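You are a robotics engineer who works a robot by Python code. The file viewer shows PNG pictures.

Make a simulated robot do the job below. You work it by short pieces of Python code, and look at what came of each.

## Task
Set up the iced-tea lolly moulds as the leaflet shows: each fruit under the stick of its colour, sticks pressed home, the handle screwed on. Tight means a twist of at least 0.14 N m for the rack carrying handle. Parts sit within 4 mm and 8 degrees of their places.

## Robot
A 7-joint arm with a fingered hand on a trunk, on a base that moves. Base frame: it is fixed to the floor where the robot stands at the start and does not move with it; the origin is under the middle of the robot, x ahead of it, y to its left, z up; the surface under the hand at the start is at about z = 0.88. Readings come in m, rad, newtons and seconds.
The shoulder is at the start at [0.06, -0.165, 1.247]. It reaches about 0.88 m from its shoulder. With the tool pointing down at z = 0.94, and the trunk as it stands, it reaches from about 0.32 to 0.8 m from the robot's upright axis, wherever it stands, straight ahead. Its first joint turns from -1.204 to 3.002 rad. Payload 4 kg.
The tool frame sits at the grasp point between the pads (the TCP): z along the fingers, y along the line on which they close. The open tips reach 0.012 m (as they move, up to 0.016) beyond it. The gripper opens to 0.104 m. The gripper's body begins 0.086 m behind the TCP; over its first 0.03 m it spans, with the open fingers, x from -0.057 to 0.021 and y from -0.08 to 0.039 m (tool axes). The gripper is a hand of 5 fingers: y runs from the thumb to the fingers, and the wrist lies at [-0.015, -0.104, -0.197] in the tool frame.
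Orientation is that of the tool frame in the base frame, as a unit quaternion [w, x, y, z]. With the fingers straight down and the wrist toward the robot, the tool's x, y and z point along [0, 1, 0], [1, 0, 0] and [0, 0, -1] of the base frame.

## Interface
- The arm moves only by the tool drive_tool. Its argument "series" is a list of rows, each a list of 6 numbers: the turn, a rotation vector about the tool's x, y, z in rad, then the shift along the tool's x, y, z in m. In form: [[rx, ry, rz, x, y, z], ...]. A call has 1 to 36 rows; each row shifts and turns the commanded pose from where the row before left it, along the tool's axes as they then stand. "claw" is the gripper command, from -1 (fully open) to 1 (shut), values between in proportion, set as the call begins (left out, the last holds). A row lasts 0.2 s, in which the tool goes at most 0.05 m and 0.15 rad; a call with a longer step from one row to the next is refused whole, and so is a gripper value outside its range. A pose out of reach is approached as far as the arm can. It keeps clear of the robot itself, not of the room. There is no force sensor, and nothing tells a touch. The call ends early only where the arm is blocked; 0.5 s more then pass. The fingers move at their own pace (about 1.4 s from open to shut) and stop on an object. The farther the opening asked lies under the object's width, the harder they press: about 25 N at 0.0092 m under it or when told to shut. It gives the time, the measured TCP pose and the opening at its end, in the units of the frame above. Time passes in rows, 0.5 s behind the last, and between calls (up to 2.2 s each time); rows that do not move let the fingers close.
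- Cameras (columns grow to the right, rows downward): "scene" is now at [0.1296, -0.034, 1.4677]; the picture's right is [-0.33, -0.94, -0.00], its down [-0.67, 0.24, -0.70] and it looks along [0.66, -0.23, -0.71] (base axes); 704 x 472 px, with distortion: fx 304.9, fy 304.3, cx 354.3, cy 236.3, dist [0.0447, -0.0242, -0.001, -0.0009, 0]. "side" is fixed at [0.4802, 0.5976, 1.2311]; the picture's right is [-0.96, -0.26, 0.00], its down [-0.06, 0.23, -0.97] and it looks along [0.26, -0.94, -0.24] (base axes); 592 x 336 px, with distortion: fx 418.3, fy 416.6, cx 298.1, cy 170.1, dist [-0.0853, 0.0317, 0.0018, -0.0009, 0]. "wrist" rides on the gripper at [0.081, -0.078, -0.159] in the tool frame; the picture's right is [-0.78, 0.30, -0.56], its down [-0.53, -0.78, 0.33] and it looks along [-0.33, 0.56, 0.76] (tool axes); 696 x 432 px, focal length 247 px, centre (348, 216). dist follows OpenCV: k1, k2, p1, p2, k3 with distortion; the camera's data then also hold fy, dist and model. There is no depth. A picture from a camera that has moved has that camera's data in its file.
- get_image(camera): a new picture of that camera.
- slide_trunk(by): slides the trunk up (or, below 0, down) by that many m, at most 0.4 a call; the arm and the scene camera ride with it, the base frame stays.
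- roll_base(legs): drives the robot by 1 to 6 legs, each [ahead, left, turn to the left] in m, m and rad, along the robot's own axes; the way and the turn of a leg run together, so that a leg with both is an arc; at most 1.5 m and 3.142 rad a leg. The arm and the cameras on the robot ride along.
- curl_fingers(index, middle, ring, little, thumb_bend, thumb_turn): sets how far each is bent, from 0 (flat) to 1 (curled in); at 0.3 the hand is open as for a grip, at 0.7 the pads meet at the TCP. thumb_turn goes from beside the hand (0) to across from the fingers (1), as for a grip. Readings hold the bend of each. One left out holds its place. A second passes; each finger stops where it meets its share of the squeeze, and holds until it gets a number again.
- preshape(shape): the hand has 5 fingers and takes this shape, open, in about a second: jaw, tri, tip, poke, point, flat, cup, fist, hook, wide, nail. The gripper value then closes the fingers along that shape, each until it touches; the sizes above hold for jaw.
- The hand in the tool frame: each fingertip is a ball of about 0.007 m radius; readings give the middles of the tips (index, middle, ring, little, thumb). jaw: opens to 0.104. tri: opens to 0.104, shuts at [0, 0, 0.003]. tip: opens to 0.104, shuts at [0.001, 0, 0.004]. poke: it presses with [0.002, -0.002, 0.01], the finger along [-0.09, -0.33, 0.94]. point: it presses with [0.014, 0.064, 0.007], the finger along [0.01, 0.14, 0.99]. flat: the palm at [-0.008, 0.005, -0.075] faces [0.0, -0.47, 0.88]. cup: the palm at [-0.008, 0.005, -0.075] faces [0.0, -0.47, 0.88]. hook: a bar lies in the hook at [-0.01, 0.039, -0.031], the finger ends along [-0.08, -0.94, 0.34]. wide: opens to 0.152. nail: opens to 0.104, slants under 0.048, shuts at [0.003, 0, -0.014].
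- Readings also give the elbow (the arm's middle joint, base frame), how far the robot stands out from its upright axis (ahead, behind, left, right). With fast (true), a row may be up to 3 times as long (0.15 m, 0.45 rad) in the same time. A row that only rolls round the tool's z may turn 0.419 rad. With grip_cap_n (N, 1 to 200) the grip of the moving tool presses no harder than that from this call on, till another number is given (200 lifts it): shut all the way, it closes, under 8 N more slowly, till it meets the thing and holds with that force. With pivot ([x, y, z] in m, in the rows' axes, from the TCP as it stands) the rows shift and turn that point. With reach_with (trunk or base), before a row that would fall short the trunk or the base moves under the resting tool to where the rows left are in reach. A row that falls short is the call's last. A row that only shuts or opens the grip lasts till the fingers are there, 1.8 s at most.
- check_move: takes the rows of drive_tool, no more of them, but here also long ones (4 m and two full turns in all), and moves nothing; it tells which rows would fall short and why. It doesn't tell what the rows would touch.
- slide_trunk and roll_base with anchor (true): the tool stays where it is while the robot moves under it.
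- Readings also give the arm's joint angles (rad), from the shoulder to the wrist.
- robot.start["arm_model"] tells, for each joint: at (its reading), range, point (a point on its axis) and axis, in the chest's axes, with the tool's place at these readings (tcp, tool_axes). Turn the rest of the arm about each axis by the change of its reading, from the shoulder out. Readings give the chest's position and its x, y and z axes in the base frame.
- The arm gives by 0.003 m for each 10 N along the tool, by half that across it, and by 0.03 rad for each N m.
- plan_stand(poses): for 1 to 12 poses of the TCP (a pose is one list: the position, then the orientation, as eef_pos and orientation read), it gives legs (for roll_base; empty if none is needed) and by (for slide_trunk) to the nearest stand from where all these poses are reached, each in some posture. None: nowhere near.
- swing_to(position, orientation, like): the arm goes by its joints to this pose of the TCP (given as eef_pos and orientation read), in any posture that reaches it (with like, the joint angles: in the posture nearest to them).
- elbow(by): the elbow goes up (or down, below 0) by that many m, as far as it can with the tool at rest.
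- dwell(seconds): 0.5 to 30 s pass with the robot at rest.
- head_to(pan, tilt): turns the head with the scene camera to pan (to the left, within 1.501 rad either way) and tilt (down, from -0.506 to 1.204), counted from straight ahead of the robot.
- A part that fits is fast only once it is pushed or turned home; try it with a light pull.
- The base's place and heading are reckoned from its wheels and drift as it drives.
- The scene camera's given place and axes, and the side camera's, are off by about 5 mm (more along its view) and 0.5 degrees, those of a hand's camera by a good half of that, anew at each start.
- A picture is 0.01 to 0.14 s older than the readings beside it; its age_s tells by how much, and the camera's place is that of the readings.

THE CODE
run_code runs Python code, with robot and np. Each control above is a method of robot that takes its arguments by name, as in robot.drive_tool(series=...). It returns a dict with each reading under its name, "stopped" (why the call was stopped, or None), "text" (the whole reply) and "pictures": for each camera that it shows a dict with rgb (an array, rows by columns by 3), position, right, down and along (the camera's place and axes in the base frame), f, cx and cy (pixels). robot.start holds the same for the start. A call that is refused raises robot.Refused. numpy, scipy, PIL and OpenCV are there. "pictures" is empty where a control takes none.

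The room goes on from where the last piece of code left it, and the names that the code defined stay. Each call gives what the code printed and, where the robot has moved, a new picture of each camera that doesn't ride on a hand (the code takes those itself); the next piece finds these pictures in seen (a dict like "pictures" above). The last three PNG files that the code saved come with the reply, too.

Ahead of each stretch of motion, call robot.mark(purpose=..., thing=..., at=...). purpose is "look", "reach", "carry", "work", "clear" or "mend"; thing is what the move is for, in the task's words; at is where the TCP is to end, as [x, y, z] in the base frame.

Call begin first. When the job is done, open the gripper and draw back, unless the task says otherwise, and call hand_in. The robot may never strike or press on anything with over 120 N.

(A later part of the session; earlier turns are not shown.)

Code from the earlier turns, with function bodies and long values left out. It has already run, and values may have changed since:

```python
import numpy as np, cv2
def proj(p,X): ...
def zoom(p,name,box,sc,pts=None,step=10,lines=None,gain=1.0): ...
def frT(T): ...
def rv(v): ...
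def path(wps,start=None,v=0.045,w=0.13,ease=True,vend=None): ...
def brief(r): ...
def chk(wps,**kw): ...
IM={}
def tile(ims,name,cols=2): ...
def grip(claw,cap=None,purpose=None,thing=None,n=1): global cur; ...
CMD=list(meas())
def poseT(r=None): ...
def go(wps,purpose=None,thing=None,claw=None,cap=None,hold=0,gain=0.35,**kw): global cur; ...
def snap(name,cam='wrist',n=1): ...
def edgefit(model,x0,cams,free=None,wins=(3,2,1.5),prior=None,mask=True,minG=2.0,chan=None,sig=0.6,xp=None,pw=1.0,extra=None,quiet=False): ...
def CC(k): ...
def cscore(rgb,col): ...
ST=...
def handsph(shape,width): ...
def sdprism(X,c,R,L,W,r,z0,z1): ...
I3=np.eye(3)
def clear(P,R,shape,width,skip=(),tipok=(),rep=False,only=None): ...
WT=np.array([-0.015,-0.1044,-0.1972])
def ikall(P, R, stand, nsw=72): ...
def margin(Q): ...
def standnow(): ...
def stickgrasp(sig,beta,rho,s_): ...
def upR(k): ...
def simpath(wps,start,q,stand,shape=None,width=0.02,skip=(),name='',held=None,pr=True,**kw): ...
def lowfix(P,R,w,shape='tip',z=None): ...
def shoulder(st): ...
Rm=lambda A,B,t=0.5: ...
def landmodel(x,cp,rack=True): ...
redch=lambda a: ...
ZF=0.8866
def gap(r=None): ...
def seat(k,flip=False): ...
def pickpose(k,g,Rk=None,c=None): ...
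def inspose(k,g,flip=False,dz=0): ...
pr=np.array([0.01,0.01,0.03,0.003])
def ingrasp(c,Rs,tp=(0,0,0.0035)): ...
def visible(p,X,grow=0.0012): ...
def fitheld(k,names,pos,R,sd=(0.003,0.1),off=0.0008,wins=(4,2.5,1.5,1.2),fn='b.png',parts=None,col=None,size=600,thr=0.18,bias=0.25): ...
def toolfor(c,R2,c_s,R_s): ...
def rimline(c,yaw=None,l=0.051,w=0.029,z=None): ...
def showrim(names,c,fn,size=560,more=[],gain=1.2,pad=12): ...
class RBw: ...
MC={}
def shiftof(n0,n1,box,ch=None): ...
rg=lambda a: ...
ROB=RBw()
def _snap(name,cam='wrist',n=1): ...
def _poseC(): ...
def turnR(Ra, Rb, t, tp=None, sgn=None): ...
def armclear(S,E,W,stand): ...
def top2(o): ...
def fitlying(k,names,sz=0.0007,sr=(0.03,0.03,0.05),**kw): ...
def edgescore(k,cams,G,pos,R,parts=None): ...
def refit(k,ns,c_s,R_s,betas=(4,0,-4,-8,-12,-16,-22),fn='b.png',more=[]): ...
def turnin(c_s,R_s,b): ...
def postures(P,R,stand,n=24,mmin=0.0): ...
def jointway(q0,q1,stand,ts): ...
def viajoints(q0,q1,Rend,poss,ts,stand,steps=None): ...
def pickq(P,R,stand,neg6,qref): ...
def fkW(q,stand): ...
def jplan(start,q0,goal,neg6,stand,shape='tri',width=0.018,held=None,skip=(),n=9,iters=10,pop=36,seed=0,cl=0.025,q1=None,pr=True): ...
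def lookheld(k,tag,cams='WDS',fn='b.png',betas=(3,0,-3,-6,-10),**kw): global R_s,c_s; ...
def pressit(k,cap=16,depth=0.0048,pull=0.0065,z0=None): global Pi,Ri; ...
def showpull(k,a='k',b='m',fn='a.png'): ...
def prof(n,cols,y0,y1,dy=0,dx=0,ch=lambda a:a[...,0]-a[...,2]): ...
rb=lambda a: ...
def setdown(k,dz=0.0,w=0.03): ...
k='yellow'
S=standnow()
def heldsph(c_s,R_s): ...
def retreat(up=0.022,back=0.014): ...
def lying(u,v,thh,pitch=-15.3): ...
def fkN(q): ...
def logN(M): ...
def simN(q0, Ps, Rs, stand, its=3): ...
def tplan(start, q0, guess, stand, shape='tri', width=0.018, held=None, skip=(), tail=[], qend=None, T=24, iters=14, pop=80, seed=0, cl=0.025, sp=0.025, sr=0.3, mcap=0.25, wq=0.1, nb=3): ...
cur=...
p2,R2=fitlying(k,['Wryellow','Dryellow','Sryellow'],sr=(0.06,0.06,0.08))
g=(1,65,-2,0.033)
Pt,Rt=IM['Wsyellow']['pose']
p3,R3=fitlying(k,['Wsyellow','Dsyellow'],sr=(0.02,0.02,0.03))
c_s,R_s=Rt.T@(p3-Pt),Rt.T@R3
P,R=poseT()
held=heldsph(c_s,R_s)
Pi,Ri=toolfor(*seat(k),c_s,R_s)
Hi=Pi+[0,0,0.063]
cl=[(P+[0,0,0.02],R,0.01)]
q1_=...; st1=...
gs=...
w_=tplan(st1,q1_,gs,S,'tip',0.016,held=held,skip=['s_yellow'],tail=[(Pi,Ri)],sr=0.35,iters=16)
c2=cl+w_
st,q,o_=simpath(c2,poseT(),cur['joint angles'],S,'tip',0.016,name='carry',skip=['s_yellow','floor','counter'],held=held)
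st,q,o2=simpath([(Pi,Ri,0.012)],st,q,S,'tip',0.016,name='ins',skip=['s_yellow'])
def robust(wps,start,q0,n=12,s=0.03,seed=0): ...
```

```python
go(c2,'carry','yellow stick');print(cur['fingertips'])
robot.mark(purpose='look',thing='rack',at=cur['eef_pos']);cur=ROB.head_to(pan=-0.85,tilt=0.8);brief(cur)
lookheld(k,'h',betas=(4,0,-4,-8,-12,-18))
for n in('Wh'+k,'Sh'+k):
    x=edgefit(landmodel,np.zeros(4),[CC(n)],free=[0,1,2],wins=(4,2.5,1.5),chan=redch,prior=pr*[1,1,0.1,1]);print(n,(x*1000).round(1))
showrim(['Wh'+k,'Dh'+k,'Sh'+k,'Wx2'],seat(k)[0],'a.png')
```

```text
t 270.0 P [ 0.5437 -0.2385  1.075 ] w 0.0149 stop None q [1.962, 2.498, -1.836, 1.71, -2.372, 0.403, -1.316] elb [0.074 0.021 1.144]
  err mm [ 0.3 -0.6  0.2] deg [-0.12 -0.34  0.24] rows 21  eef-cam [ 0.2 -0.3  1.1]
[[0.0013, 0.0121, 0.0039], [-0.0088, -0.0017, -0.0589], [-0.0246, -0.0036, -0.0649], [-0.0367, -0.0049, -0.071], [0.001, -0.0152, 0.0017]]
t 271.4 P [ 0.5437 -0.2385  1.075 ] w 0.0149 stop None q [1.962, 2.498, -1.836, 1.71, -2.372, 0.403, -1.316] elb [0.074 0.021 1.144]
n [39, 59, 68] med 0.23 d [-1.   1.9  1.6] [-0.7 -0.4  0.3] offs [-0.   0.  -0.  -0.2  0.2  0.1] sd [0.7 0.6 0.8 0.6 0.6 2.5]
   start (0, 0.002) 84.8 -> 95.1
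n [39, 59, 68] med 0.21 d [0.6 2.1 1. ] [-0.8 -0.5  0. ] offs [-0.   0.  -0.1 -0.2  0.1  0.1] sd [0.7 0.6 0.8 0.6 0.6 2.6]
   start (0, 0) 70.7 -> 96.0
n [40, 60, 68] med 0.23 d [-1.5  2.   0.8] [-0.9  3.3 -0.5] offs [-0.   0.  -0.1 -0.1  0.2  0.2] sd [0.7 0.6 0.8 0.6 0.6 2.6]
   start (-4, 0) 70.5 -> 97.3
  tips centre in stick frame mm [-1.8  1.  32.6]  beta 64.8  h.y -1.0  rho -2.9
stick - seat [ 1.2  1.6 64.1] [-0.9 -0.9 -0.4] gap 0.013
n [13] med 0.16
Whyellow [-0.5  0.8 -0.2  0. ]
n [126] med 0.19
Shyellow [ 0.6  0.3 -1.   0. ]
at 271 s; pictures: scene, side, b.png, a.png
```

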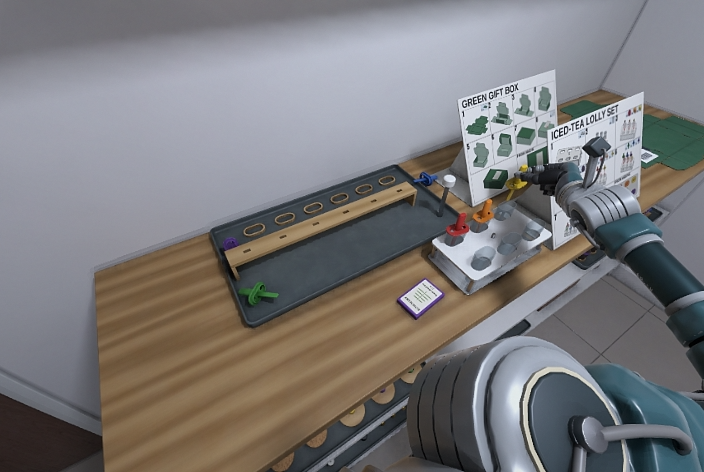

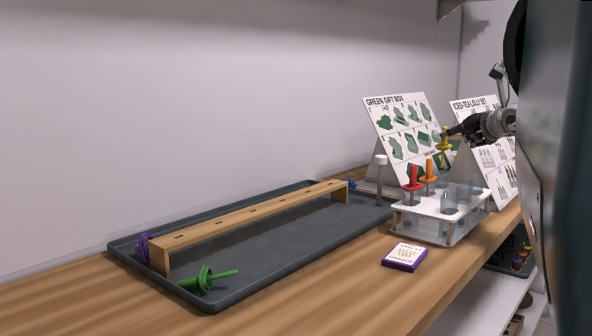

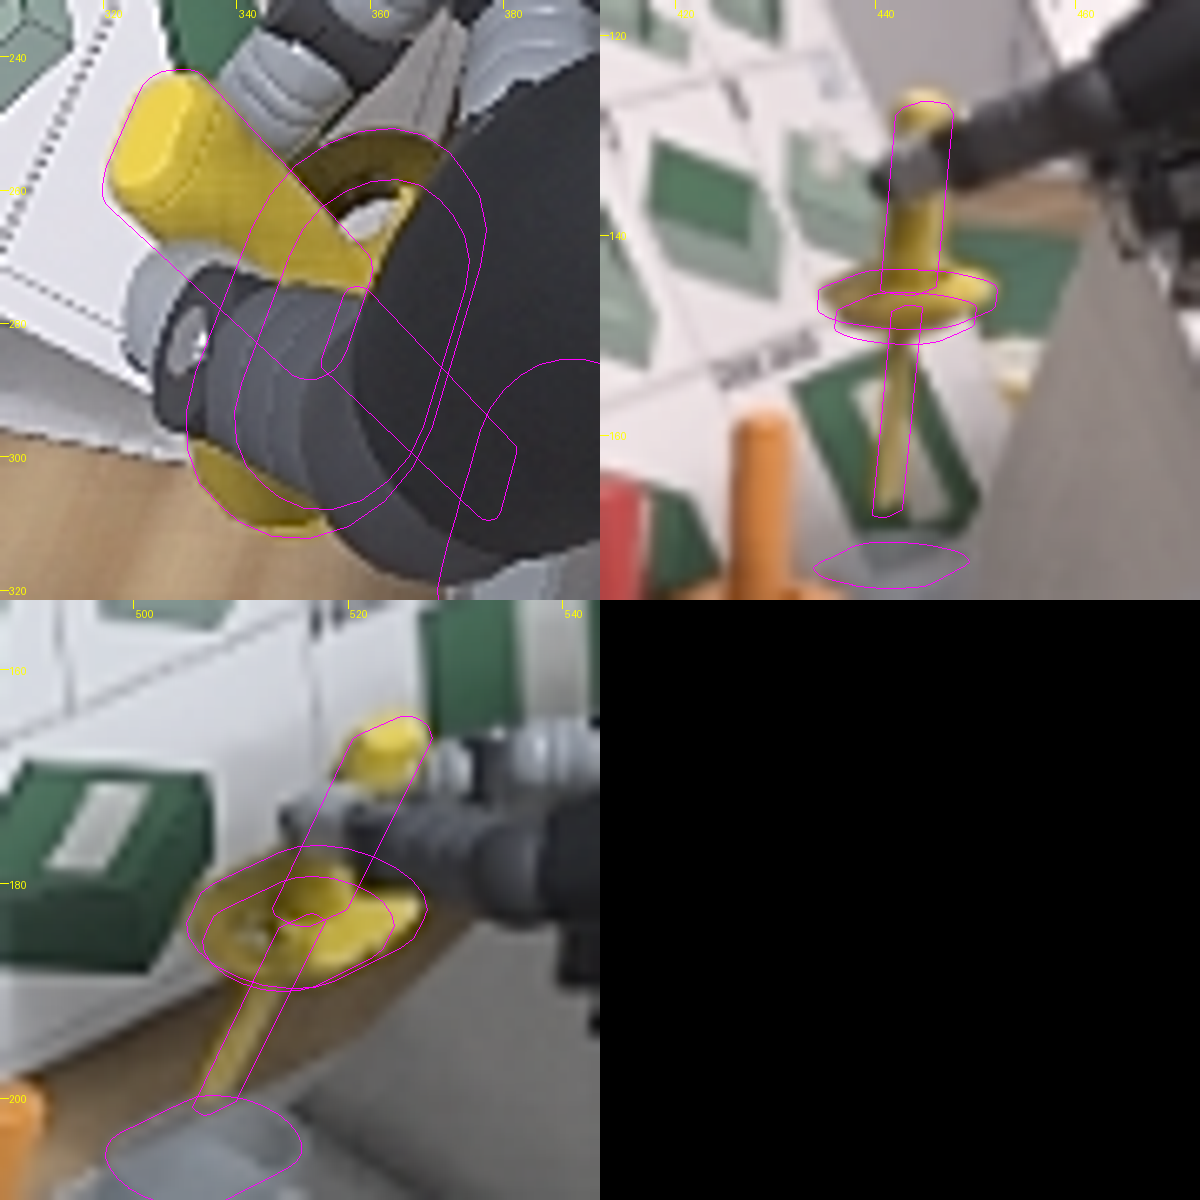

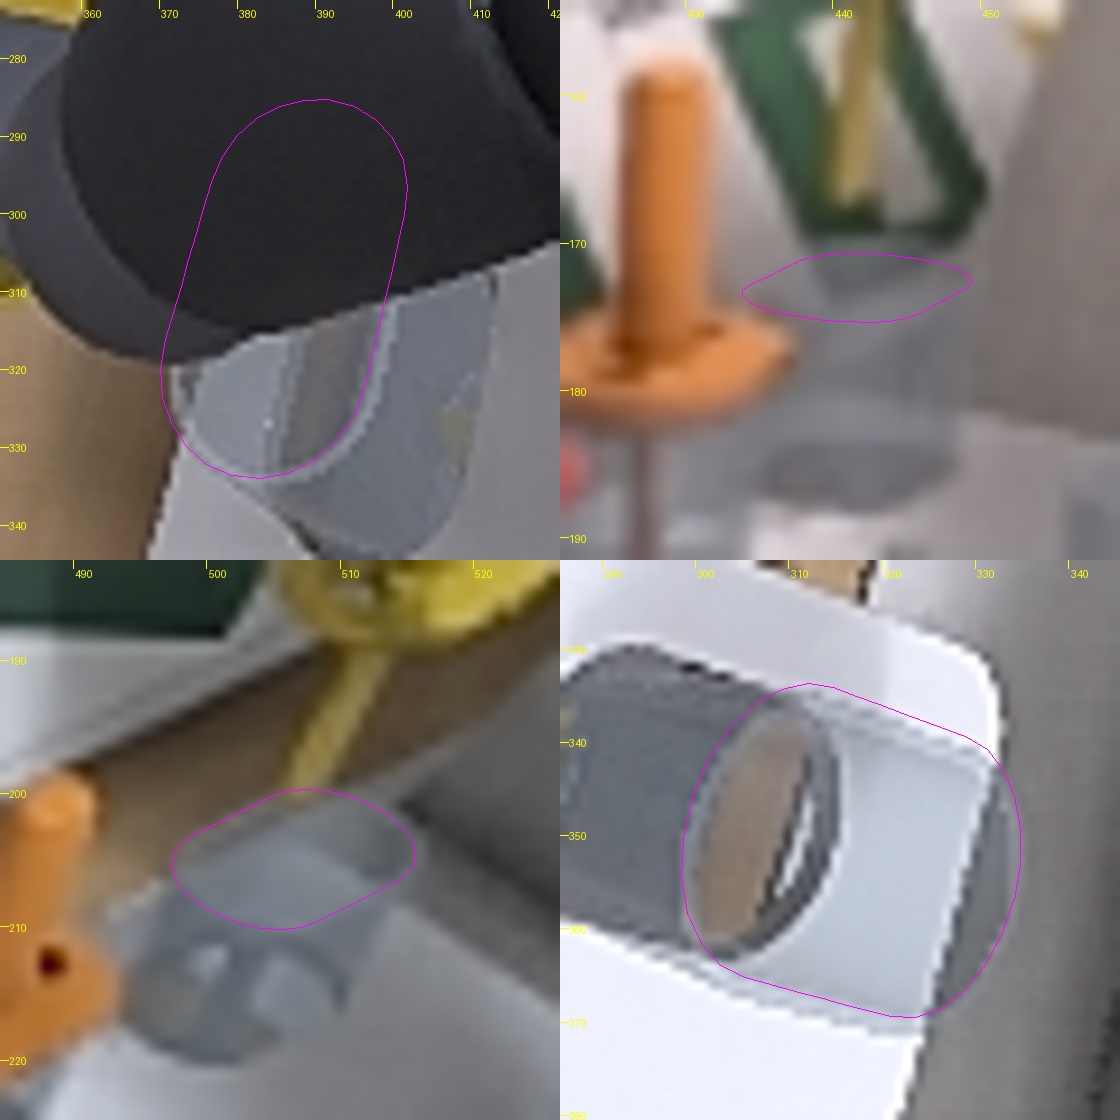

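```python
MC[k]=seat(k)[0]+[-0.0015,0.0002,0]
Pi,Ri=toolfor(MC[k],seat(k)[1],c_s,R_s);c_h,R_h=c_s.copy(),R_s.copy();print(clear(Pi,Ri,'tip',0.029,rep=True,skip=['s_'+k]))
w_=[(Pi+[0,0,0.04],Ri,0.012),(Pi+[0,0,0.009],Ri,0.012)];simpath(w_+[(Pi,Ri)],poseT(),cur['joint angles'],S,name='ins');chk(w_+[(Pi-[0,0,0.005],Ri)])
go(w_,'carry',k+' stick')
p2,R2=lookheld(k,'i',betas=(0,-3))
```

```text
{'cups': np.float64(7.8), 'leaflet': np.float64(17.2), 'rack': np.float64(38.6), 's_orange': np.float64(39.1), 'counter': np.float64(100.6)}
ins        rows 6 ikerr 0.0mm jm 0.06 arm 0.123 body 0.113 dq 0.03 q [ 2.05  2.51 -1.99  1.6  -2.41  0.29 -1.35] E [0.08 0.02 1.12] {}
every row is in reach
fingertips at the last pose, as now bent (base frame): [[0.388, -0.459, 1.003], [0.337, -0.423, 1.022], [0.326, -0.416, 1.01], [0.317, -0.41, 1.001], [0.396, -0.433, 1.005]]
t 273.0 P [ 0.5402 -0.2408  1.0186] w 0.0149 stop None q [2.042, 2.51, -1.958, 1.637, -2.428, 0.333, -1.328] elb [0.078 0.024 1.124]
  err mm [-0.8 -1.5 -0.7] deg [ 0.01  0.21 -0.4 ] rows 6  eef-cam [-0.7  1.7 -0.1]
n [37, 32, 44] med 0.28 d [-0.2 -0.2 -0.6] [0.4 1.7 0.9] offs [ 0.   0.  -0.3 -0.5 -0.1 -0.1] sd [0.9 0.6 0.9 0.8 0.9 3.2]
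   start (-3, 0) 77.3 -> 77.9
n [42, 33, 41] med 0.24 d [ 1.1 -0.3 -0.4] [ 0.1 -0.7  0.2] offs [ 0.   0.  -0.4 -0.4 -0.1 -0. ] sd [0.9 0.6 0.9 0.7 0.8 2.9]
   start (0, 0) 76.5 -> 75.3
n [37, 32, 44] med 0.28 d [-0.2 -0.4  0.2] [ 0.4 -1.1  0.2] offs [ 0.   0.  -0.3 -0.4 -0.  -0.1] sd [0.9 0.6 0.9 0.8 0.8 3.1]
   start (0, 0.002) 71.7 -> 76.3
  tips centre in stick frame mm [-1.4  1.7 33.1]  beta 63.5  h.y -0.6  rho -2.0
stick - seat [ 0.9 -1.1  8.1] [ 0.5 -1.1  0.6] gap 0.013
at 273 s; pictures: scene, side, b.png
```

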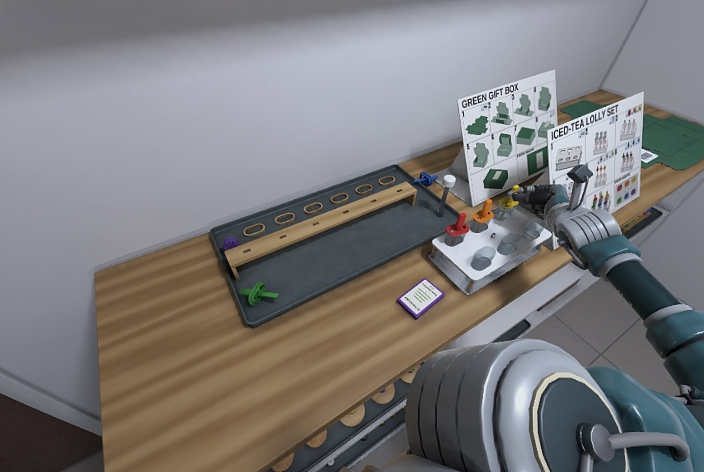

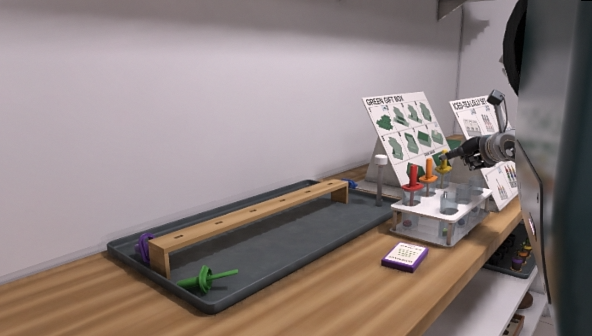

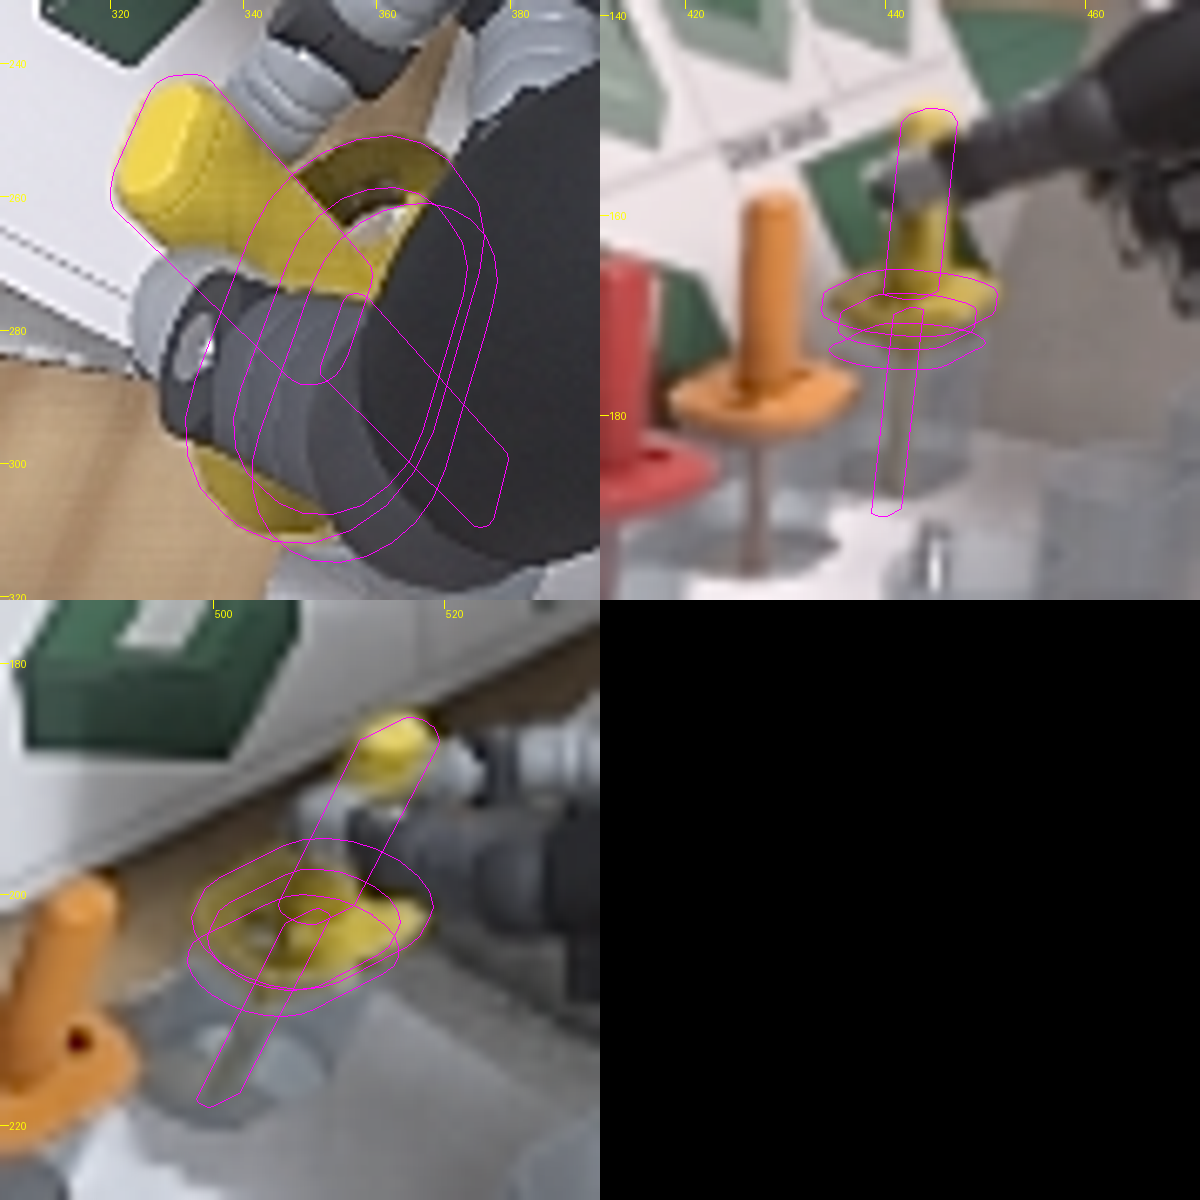

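```python
def plugin(k,wt=0.5):
    global c_s,R_s,Pi,Ri,c_h,R_h
    c_s,R_s=(1-wt)*c_h+wt*c_s,Rm(R_h,R_s,wt);ingrasp(c_s,R_s)
    Pi,Ri=toolfor(MC[k],seat(k)[1],c_s,R_s);c_h,R_h=c_s.copy(),R_s.copy()
    go([(Pi+[0,0,0.0065],Ri,0.003),(Pi+[0,0,0.0],Ri,0.004)],'carry',k+' stick')
    return lookheld(k,'j',betas=(0,-3))
p2,R2=plugin(k)
```

```text
tips centre in stick frame mm [-1.6  1.4 32.9]  beta 64.2  h.y -0.8  rho -2.4
t 274.3 P [ 0.5399 -0.2384  1.0101] w 0.0144 stop None q [2.054, 2.513, -1.974, 1.634, -2.443, 0.333, -1.33] elb [0.078 0.028 1.117]
  err mm [-0.7  1.   0.4] deg [0.14 0.12 0.11] rows 4  eef-cam [-0.8  1.  -1.9]
n [29, 26, 44] med 0.27 d [-0.1 -0.7 -0. ] [0.7 1.  1.7] offs [ 0.   0.  -0.2 -0.2  0.  -0.2] sd [0.9 0.7 1.1 0.7 1.1 2.9]
   start (-3, 0) 70.2 -> 65.9
n [30, 27, 47] med 0.23 d [ 1.4 -0.6  0.2] [ 0.8 -1.8  2.4] offs [ 0.   0.  -0.2 -0.2  0.  -0.2] sd [0.9 0.7 1.  0.7 1.1 2.8]
   start (0, 0) 69.7 -> 66.3
n [32, 27, 42] med 0.22 d [-0.1 -1.   0.4] [ 0.8 -1.5  2. ] offs [ 0.   0.  -0.1 -0.1  0.  -0.3] sd [0.9 0.7 1.  0.6 1.  2.9]
   start (0, 0.002) 61.4 -> 65.9
  tips centre in stick frame mm [-0.5  1.8 32.8]  beta 62.3  h.y -0.1  rho 0.1
stick - seat [0.9 0.2 0.5] [ 0.9 -1.7  2.5] gap 0.013
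at 274 s; pictures: scene, side, b.png
```

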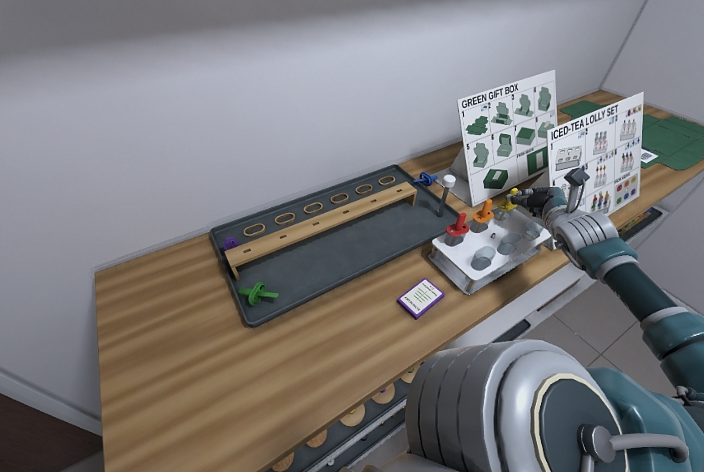

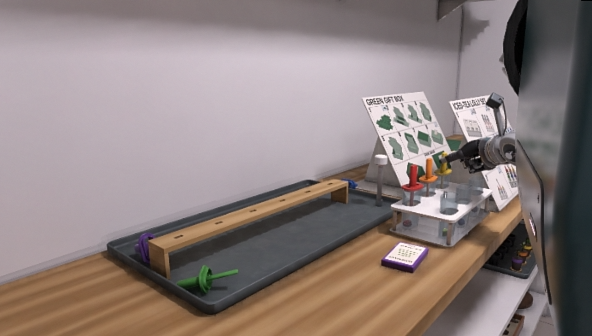

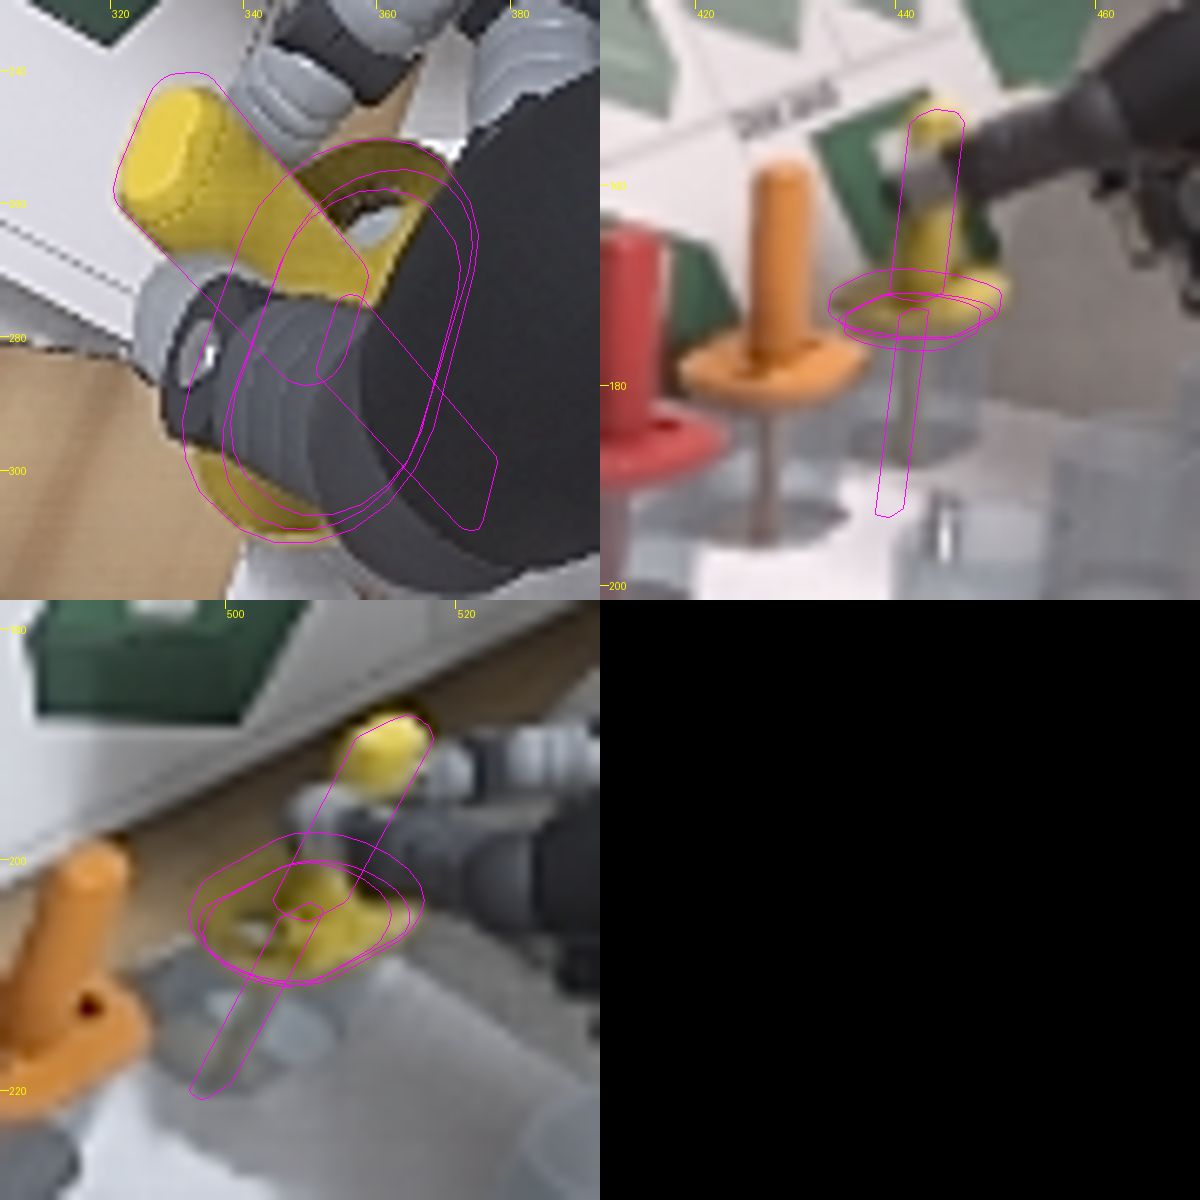

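```python
pressit(k,cap=18,depth=0.005,pull=0.007,z0=CMD[0][2]-0.0005)
def showpull(k,ts=('i','k','m'),fn='a.png'):
    m=MC[k];ims=[]
    for cam,h,dz in(('W',28,-0.025),('D',20,-0.005),('S',20,-0.01)):
        c=proj(CC(cam+'k'+k),frT(m+[0,0.02*(cam=='W'),dz]))[0].astype(int)
        ims+=[zoom(IM[cam+t+k],None,(c[0]-h,c[1]-h,c[0]+h,c[1]+h),290/h,gain=1.2,step=5) for t in ts]
    tile(ims,fn,len(ts))
def pullprof(k,off=(-5,-4,-3,3,4,5)):
    ch=lambda a:100*cscore(a,ST[k][2]);c=proj(CC('Dk'+k),frT(MC[k]))[0].round().astype(int);box=(c[0]-9,c[1]-6,c[0]+10,c[1]+4)
    s=shiftof('Dk'+k,'Dm'+k,box,ch);print('flange shift',s)
    for cols in(c[0]+np.array(off[:3]),c[0]+np.array(off[3:])):
        print('pressed',prof('Dk'+k,cols,c[1]-2,c[1]+8,ch=ch));print('pulled ',prof('Dm'+k,cols,c[1]-2,c[1]+8,s[1],s[0],ch=ch))
showpull(k);pullprof(k)
```

```text
t 275.4 P [ 0.5408 -0.239   1.0075] w 0.0128 stop None q [2.065, 2.512, -1.984, 1.623, -2.447, 0.323, -1.332] elb [0.084 0.027 1.116]
  err mm [ 0.7 -0.2  2. ] deg [-0.03 -0.2   0.14] rows 5  eef-cam [-0.9  1.   0.3]
[[0.0038, 0.012, 0.004], [-0.0088, -0.0017, -0.0589], [-0.0246, -0.0036, -0.0649], [-0.0367, -0.0049, -0.071], [0.0027, -0.0137, 0.0021]]
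t 276.5 P [ 0.5411 -0.239   1.0166] w 0.0119 stop None q [2.042, 2.508, -1.96, 1.642, -2.435, 0.344, -1.325] elb [0.08  0.023 1.122]
  err mm [ 0.6  0.6 -0.6] deg [0.14 0.03 0.01] rows 4  eef-cam [-0.  -0.6 -0.4]
flange shift [ 0.35 -2.88]
pressed [50 53 56 55 53 50 46 39 32 24 16 14 11 10  8  6  3  1 -2 -3]
pulled  [59 64 67 63 60 56 51 44 35 25 16  9  4  3  2  3  4  5  6  6]
pressed [72 71 69 65 61 55 48 35 22 12  3 -1 -4 -5 -6 -5 -5 -5 -5 -5]
pulled  [78 76 74 70 66 59 50 38 25 15  6  1 -2 -4 -5 -6 -6 -6 -6 -6]
at 277 s; pictures: scene, side, a.png
```

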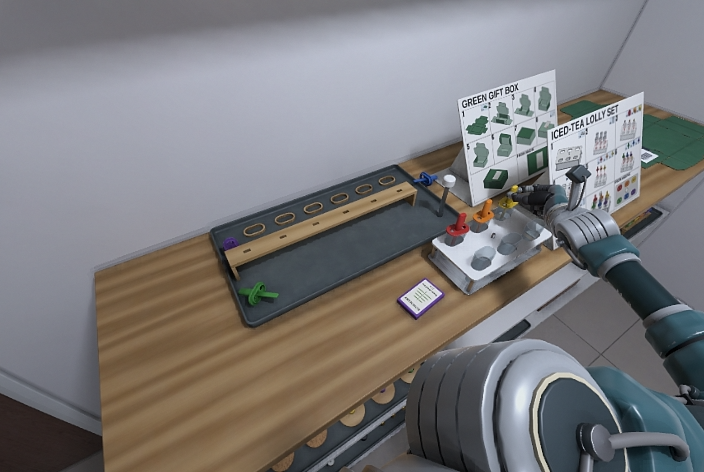

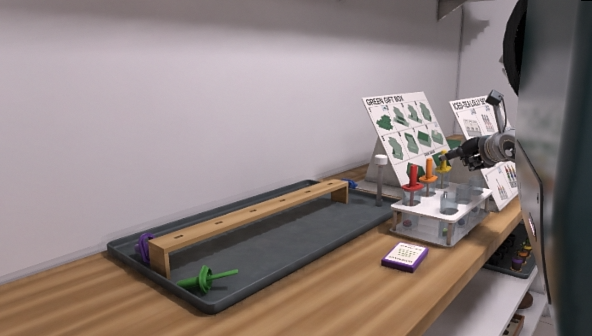

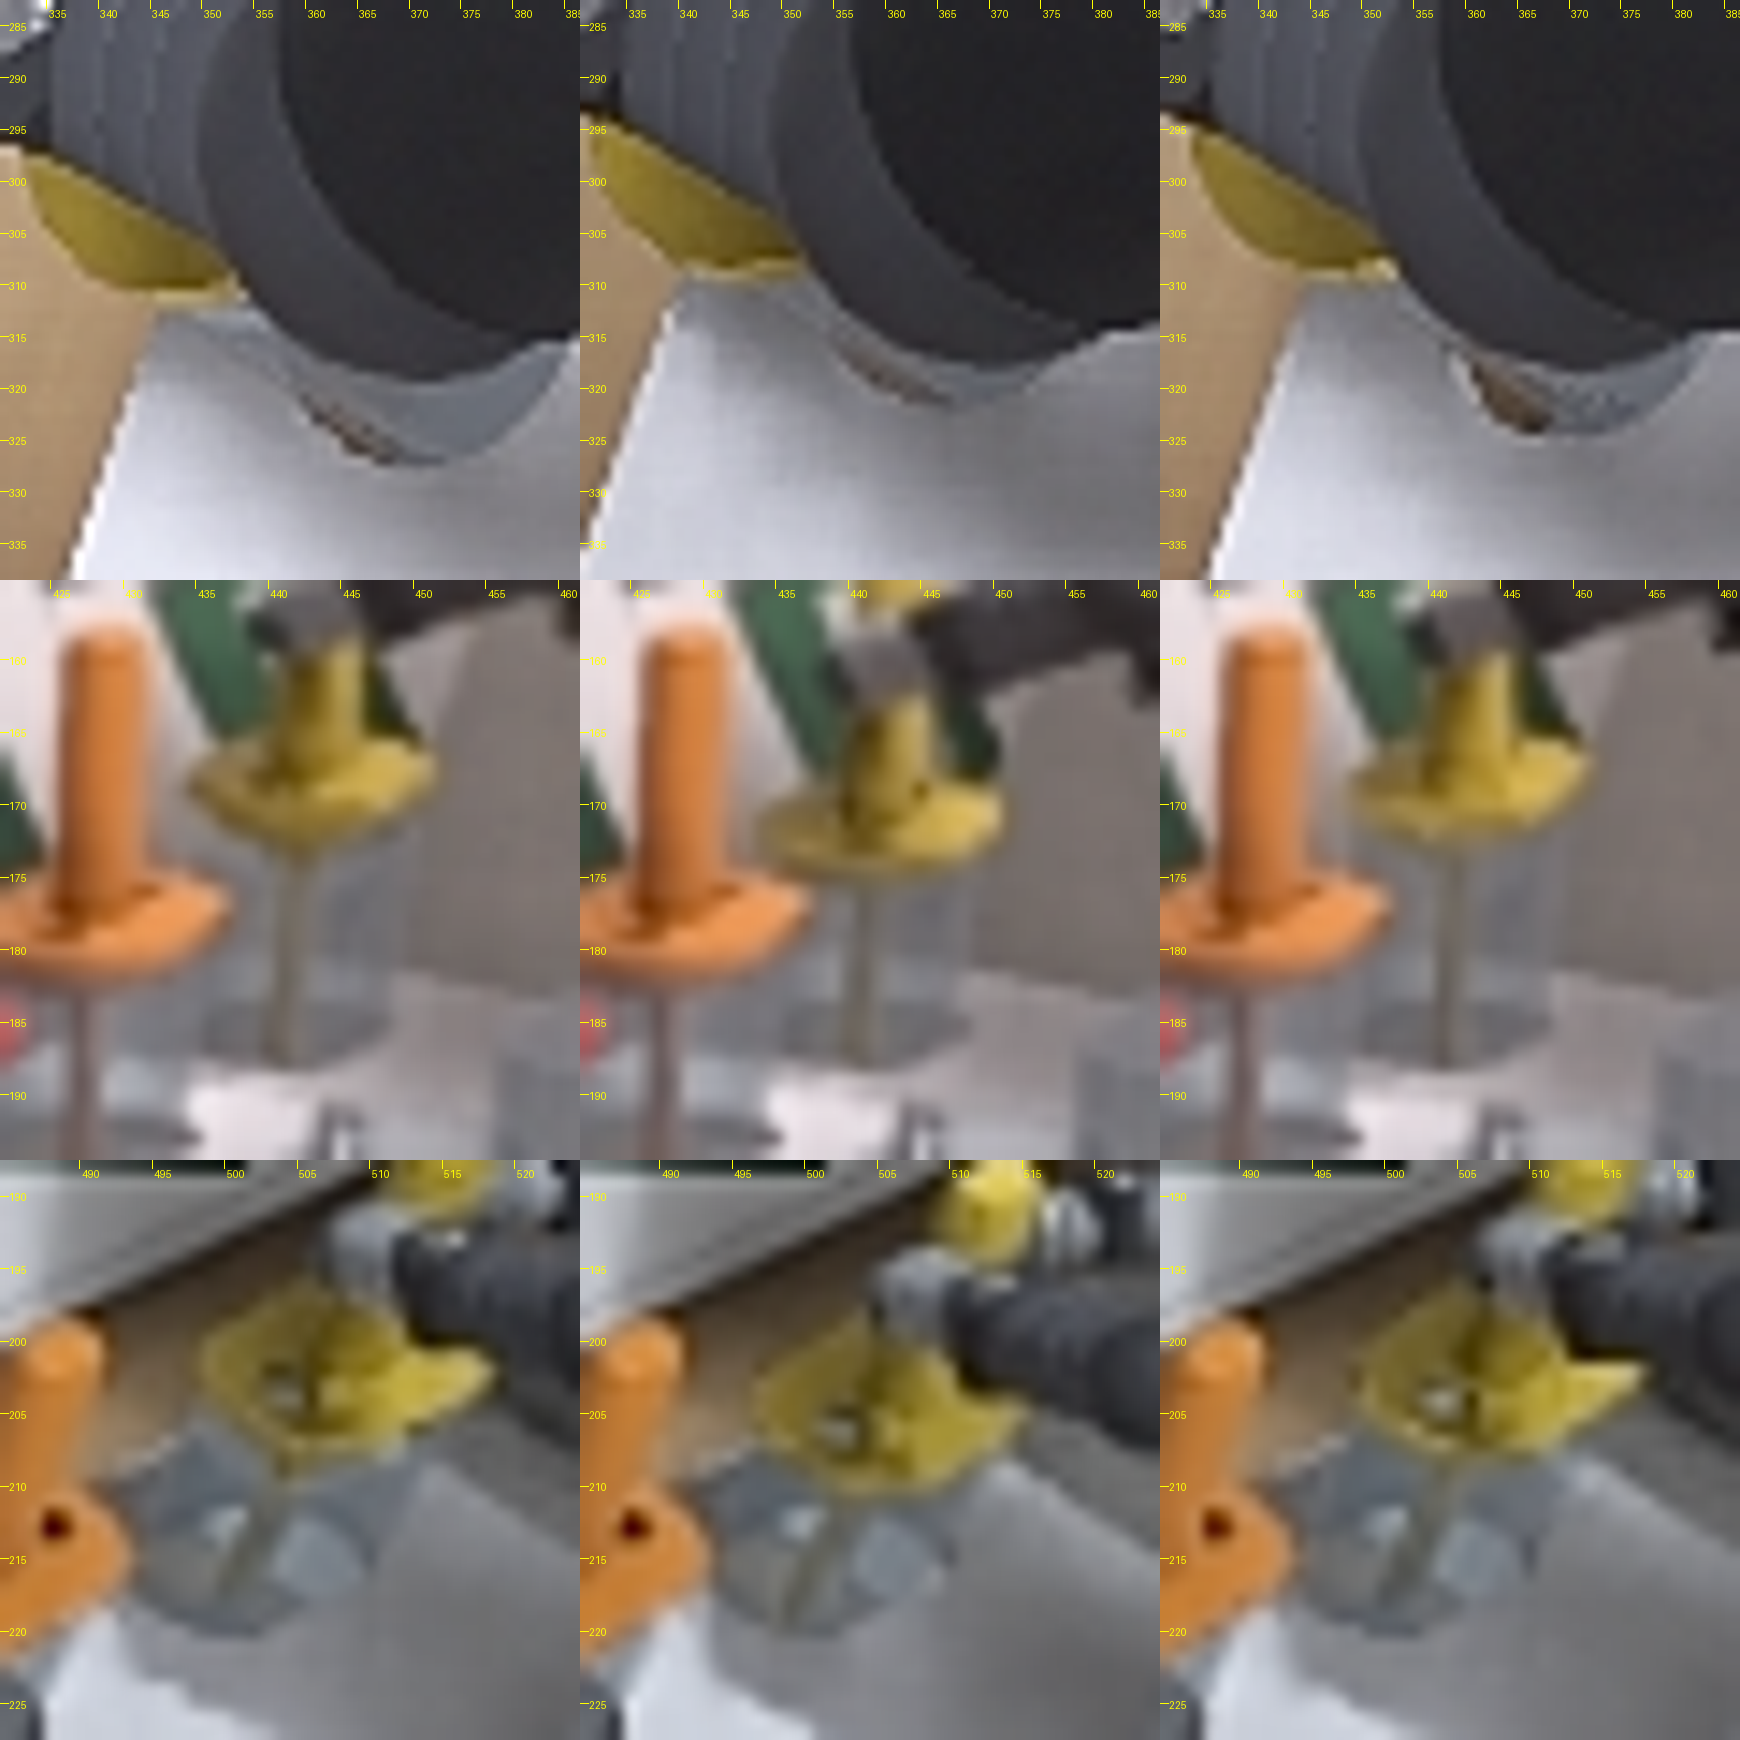

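```python
setdown(k,w=0.028);print('flange vs pressed',shiftof('Dk'+k,'Dp'+k,(433,167,452,177),lambda a:100*cscore(a,ST['yellow'][2])))
k='green'
p2,R2=fitheld(k,['Wablue','Shyellow','Dpyellow','Sx2'],ST[k][0].copy(),upR(k),sd=(0.002,0.04),off=0.0015);print(p2,R2[:,2],R2[:,0])
def search2(k,betas,rhos,ss,wo=0.026,ins=True,n=12,sigs=(1,),Rk=None,c=None):
    res=[];hs=handsph('tip',wo)
    for sig in sigs:
      for be in betas:
        for rho in rhos:
          for s_ in ss:
            gg=(sig,be,rho,s_);P,R=pickpose(k,gg,Rk,c);p_,Rg=stickgrasp(*gg);X=hs[0][:,:3]@Rg.T+p_
            own=(sdprism(X,np.zeros(3),I3,.055,.033,.0165,0,.0045)-hs[0][:,3]).min();o=clear(P,R,hs,0,skip=['s_'+k],tipok=());o['floor']+=0.006;o['counter']+=0.006;m=min(o.values())
            if min(m,own)<0: continue
            o2=clear(*inspose(k,gg),hs,0,skip=['s_'+k]) if ins else {'a':1,'b':1};res.append((min(m,own+0.002,min(o2.values())-0.002),own,top2(o),'|',top2(o2),gg))
    for r in sorted(res,key=lambda t:-t[0])[:n]: print('%.1f own %.1f'%(r[0]*1e3,r[1]*1e3),*r[2:])
search2(k,range(70,106,5),range(-25,11,5),(0.015,0.018,0.021,0.024,0.028))
```

```text
t 277.4 P [ 0.5416 -0.2404  1.0114] w 0.0113 stop None q [2.054, 2.512, -1.976, 1.632, -2.445, 0.333, -1.328] elb [0.079 0.027 1.118]
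  err mm [ 0.6 -1.  -0.2] deg [0.11 0.11 0.01] rows 2  eef-cam [ 0.9 -0.2  2.4]
t 278.9 P [ 0.5421 -0.2404  1.0109] w 0.0293 stop None q [2.058, 2.512, -1.976, 1.632, -2.447, 0.333, -1.328] elb [0.081 0.026 1.117]
  tips [[-0.0006, 0.0207, 0.0038], [-0.0096, -0.0039, -0.0486], [-0.0245, -0.007, -0.0576], [-0.036, -0.0089, -0.0643], [0.0005, -0.0219, 0.0034]] [0.58, 0.94, 0.96, 0.98, 0.58, 1.0]
flange vs pressed [ 0.33 -0.15]
n [132, 106, 139, 98] med 0.24 d [ 0.1  0.1 -0.1] [1.5 0.6 0.1] offs [ 0.  -0.   0.2 -0.1 -0.3 -0.2 -0.1  0.6] sd [0.3 0.5 0.5 0.7 0.6 0.3]
[0.6782 0.3805 0.9042] [ 0.717   0.6518 -0.2472] [-0.6756  0.7371 -0.0158]
4.3 own 3.1 rim 4.3 bench 5.3 | cups 6.8 rack 8.0 (1, 90, -15, 0.015)
3.6 own 2.6 rim 3.6 floor 9.6 | rack 5.7 cups 6.3 (1, 95, -10, 0.015)
3.6 own 3.1 rim 3.6 bench 9.0 | cups 6.8 rack 10.1 (1, 90, -10, 0.015)
3.5 own 3.2 rim 3.5 bench 4.8 | cups 6.9 rack 14.8 (1, 85, -10, 0.015)
3.0 own 2.5 rim 3.0 floor 11.3 | cups 6.3 rack 7.5 (1, 95, -5, 0.015)
2.7 own 3.1 rim 2.7 floor 11.2 | cups 6.8 rack 11.9 (1, 90, -5, 0.015)
2.3 own 3.2 rim 2.3 bench 8.6 | cups 6.9 rack 16.5 (1, 85, -5, 0.015)
2.2 own 6.1 rim 2.2 bench 3.0 | rack 9.1 cups 9.8 (1, 90, -15, 0.018)
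2.2 own 3.1 bench 2.2 rim 5.3 | rack 5.6 cups 6.9 (1, 90, -20, 0.015)
2.1 own 5.6 rim 2.2 bench 7.1 | rack 4.1 cups 8.7 (1, 95, -15, 0.018)
2.0 own 1.3 rim 2.0 floor 12.1 | rack 4.8 cups 5.3 (1, 100, 0, 0.015)
2.0 own 3.3 rim 2.0 bench 4.4 | cups 7.0 rack 21.3 (1, 80, -5, 0.015)
at 279 s; pictures: scene, side, b.png
```

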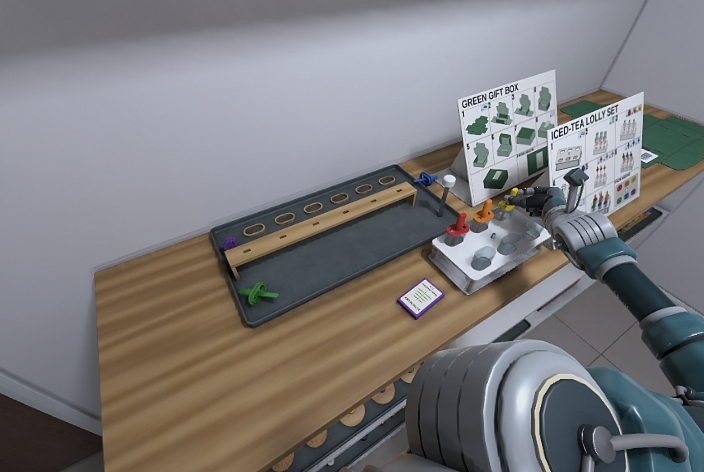

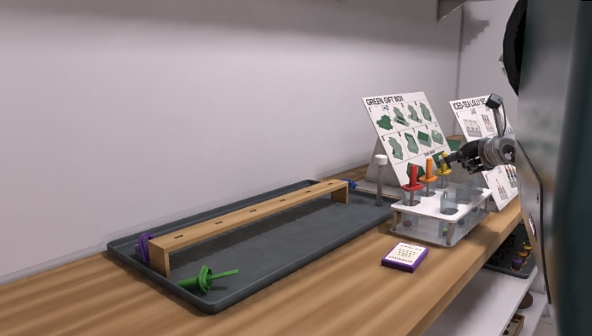

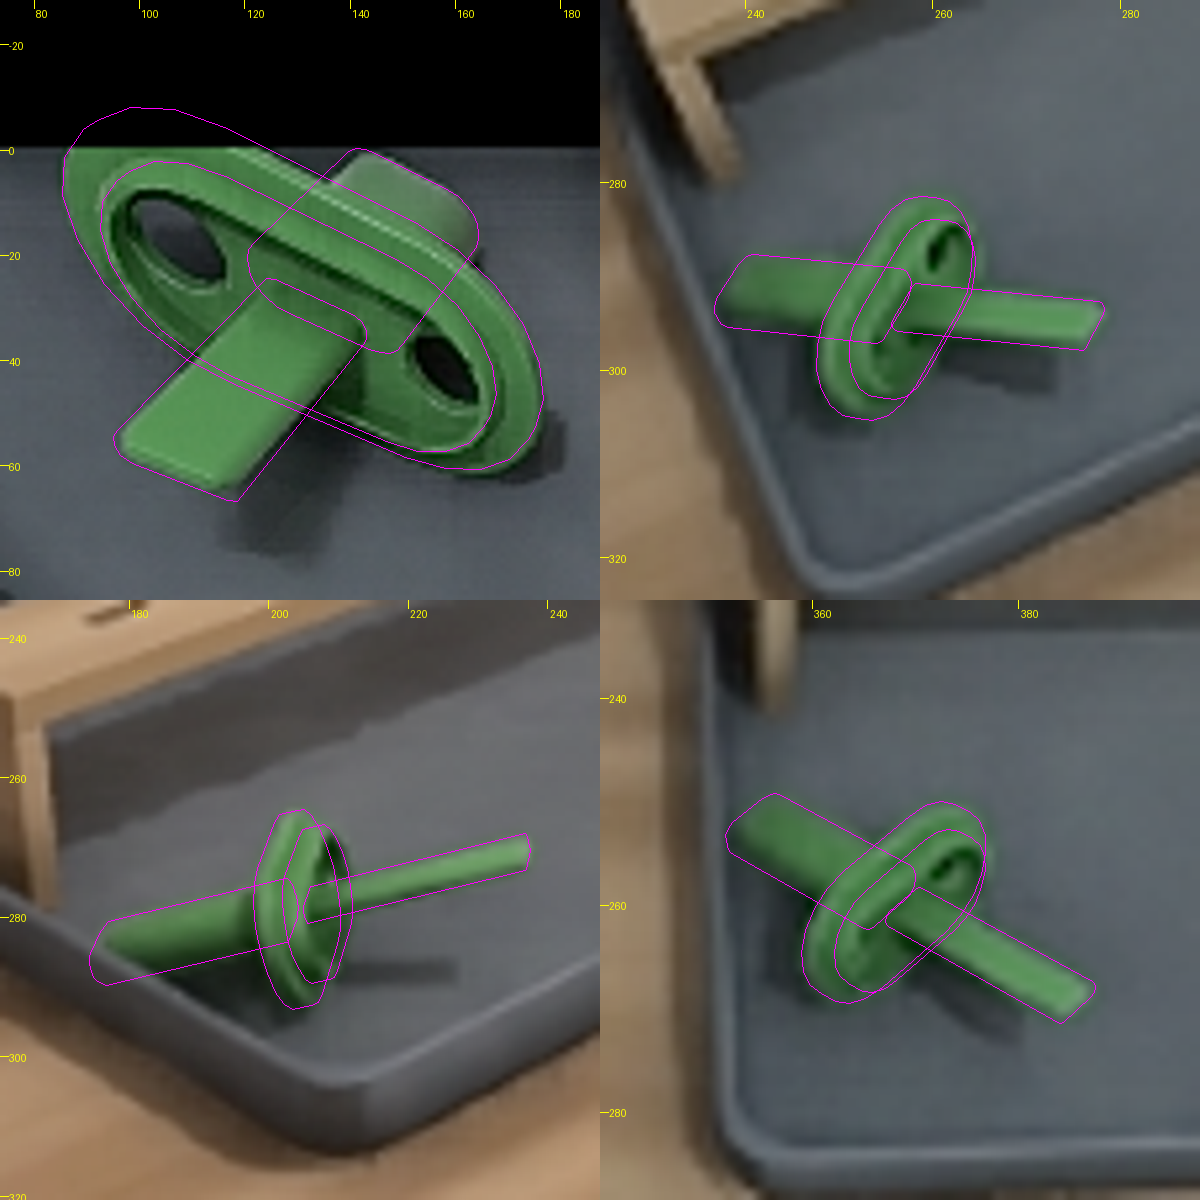

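```python
ST[k][0],ST[k][1]=p2,R2;S=standnow()
def postures(P,R,stand,n=24,mmin=0.0,f=lambda q:q[2]<0.5):
    d,Q,E=ikall(P,R,stand,n);Sh=shoulder(stand);a,b=armclear(Sh,E,P+R@WT,stand);m=margin(Q)
    for i in np.lexsort((E[:,0],Q[:,5]>0)):
        if m[i]>mmin and a[i]>0 and b[i]>0 and f(Q[i]): print(Q[i].round(2),'m %.2f arm %.3f body %.3f'%(m[i],a[i],b[i]),E[i].round(2))
g=(1,87,-10,0.016);P,R=pickpose(k,g);Pi,Ri=inspose(k,g)
print('pick');postures(P,R,S,24,0.05,lambda q:q[5]>0 and q[4]<0)
print('ins');postures(Pi,Ri,S,24,0.03,lambda q:True)
print('hover');postures(Pi+[0,0,0.063],Ri,S,24,0.03)
```

```text
pick
[ 1.27  0.68 -1.54  1.57 -2.13  1.88 -1.21] m 0.13 arm 0.152 body 0.154 [0.55 0.19 1.17]
[ 1.49  0.65 -1.87  1.57 -1.93  1.71 -1.12] m 0.30 arm 0.157 body 0.156 [0.56 0.2  1.22]
[ 1.84  0.45 -2.44  1.57 -1.57  1.33 -1.06] m 0.12 arm 0.136 body 0.141 [0.57 0.26 1.32]
[ 1.69  0.57 -2.18  1.57 -1.75  1.52 -1.07] m 0.39 arm 0.155 body 0.152 [0.57 0.22 1.27]
ins
[-1.03  0.12  0.97  1.97 -2.47 -0.16 -1.42] m 0.12 arm 0.156 body 0.029 [-0.02  0.16  1.07]
[-0.85  0.01  1.11  1.97  2.31 -0.19 -0.04] m 0.30 arm 0.151 body 0.004 [0.   0.21 1.02]
[ 0.75  1.89 -2.38  1.97 -1.03 -1.65 -1.73] m 0.18 arm 0.150 body 0.176 [ 0.26 -0.04  1.31]
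[ 0.01  1.77 -1.83  1.97 -0.87 -1.84 -1.6 ] m 0.17 arm 0.144 body 0.181 [ 0.33 -0.02  1.3 ]
[ 0.55  0.19  2.25  1.97  1.01 -1.68  0.11] m 0.32 arm 0.014 body 0.064 [0.41 0.27 0.96]
[ 0.71  0.33  2.36  1.97  0.84 -1.86 -0.03] m 0.15 arm 0.054 body 0.096 [0.46 0.24 1.  ]
[-1.03  0.12  0.97  1.97  0.67  0.16  1.72] m 0.12 arm 0.156 body 0.029 [-0.02  0.16  1.07]
[ 0.75  1.89 -2.38  1.97  2.11  1.65  1.41] m 0.18 arm 0.150 body 0.176 [ 0.26 -0.04  1.31]
[ 0.01  1.77 -1.83  1.97  2.27  1.84  1.54] m 0.17 arm 0.144 body 0.181 [ 0.33 -0.02  1.3 ]
hover
[ 1.17  2.4  -2.34  2.12 -1.28 -1.09 -1.92] m 0.16 arm 0.204 body 0.126 [0.09 0.   1.33]
[ 0.93  2.25 -2.31  2.12 -1.19 -1.31 -1.84] m 0.26 arm 0.199 body 0.145 [ 0.15 -0.01  1.36]
[ 0.63  2.11 -2.2   2.12 -1.09 -1.52 -1.74] m 0.37 arm 0.193 body 0.160 [ 0.23 -0.02  1.37]
[ 0.21  2.   -1.97  2.12 -0.97 -1.72 -1.62] m 0.28 arm 0.187 body 0.170 [ 0.3  -0.01  1.37]
[-0.35  1.95 -1.59  2.12 -0.81 -1.91 -1.47] m 0.10 arm 0.181 body 0.175 [0.37 0.   1.35]
[ 1.17  2.4  -2.34  2.12  1.86  1.09  1.22] m 0.16 arm 0.204 body 0.126 [0.09 0.   1.33]
[ 0.93  2.25 -2.31  2.12  1.95  1.31  1.3 ] m 0.26 arm 0.199 body 0.145 [ 0.15 -0.01  1.36]
[ 0.63  2.11 -2.2   2.12  2.05  1.52  1.4 ] m 0.37 arm 0.193 body 0.160 [ 0.23 -0.02  1.37]
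[ 0.21  2.   -1.97  2.12  2.17  1.72  1.52] m 0.28 arm 0.187 body 0.170 [ 0.3  -0.01  1.37]
[-0.35  1.95 -1.59  2.12  2.33  1.91  1.67] m 0.10 arm 0.181 body 0.175 [0.37 0.   1.35]
at 279 s; pictures: none, as the robot has not moved
```

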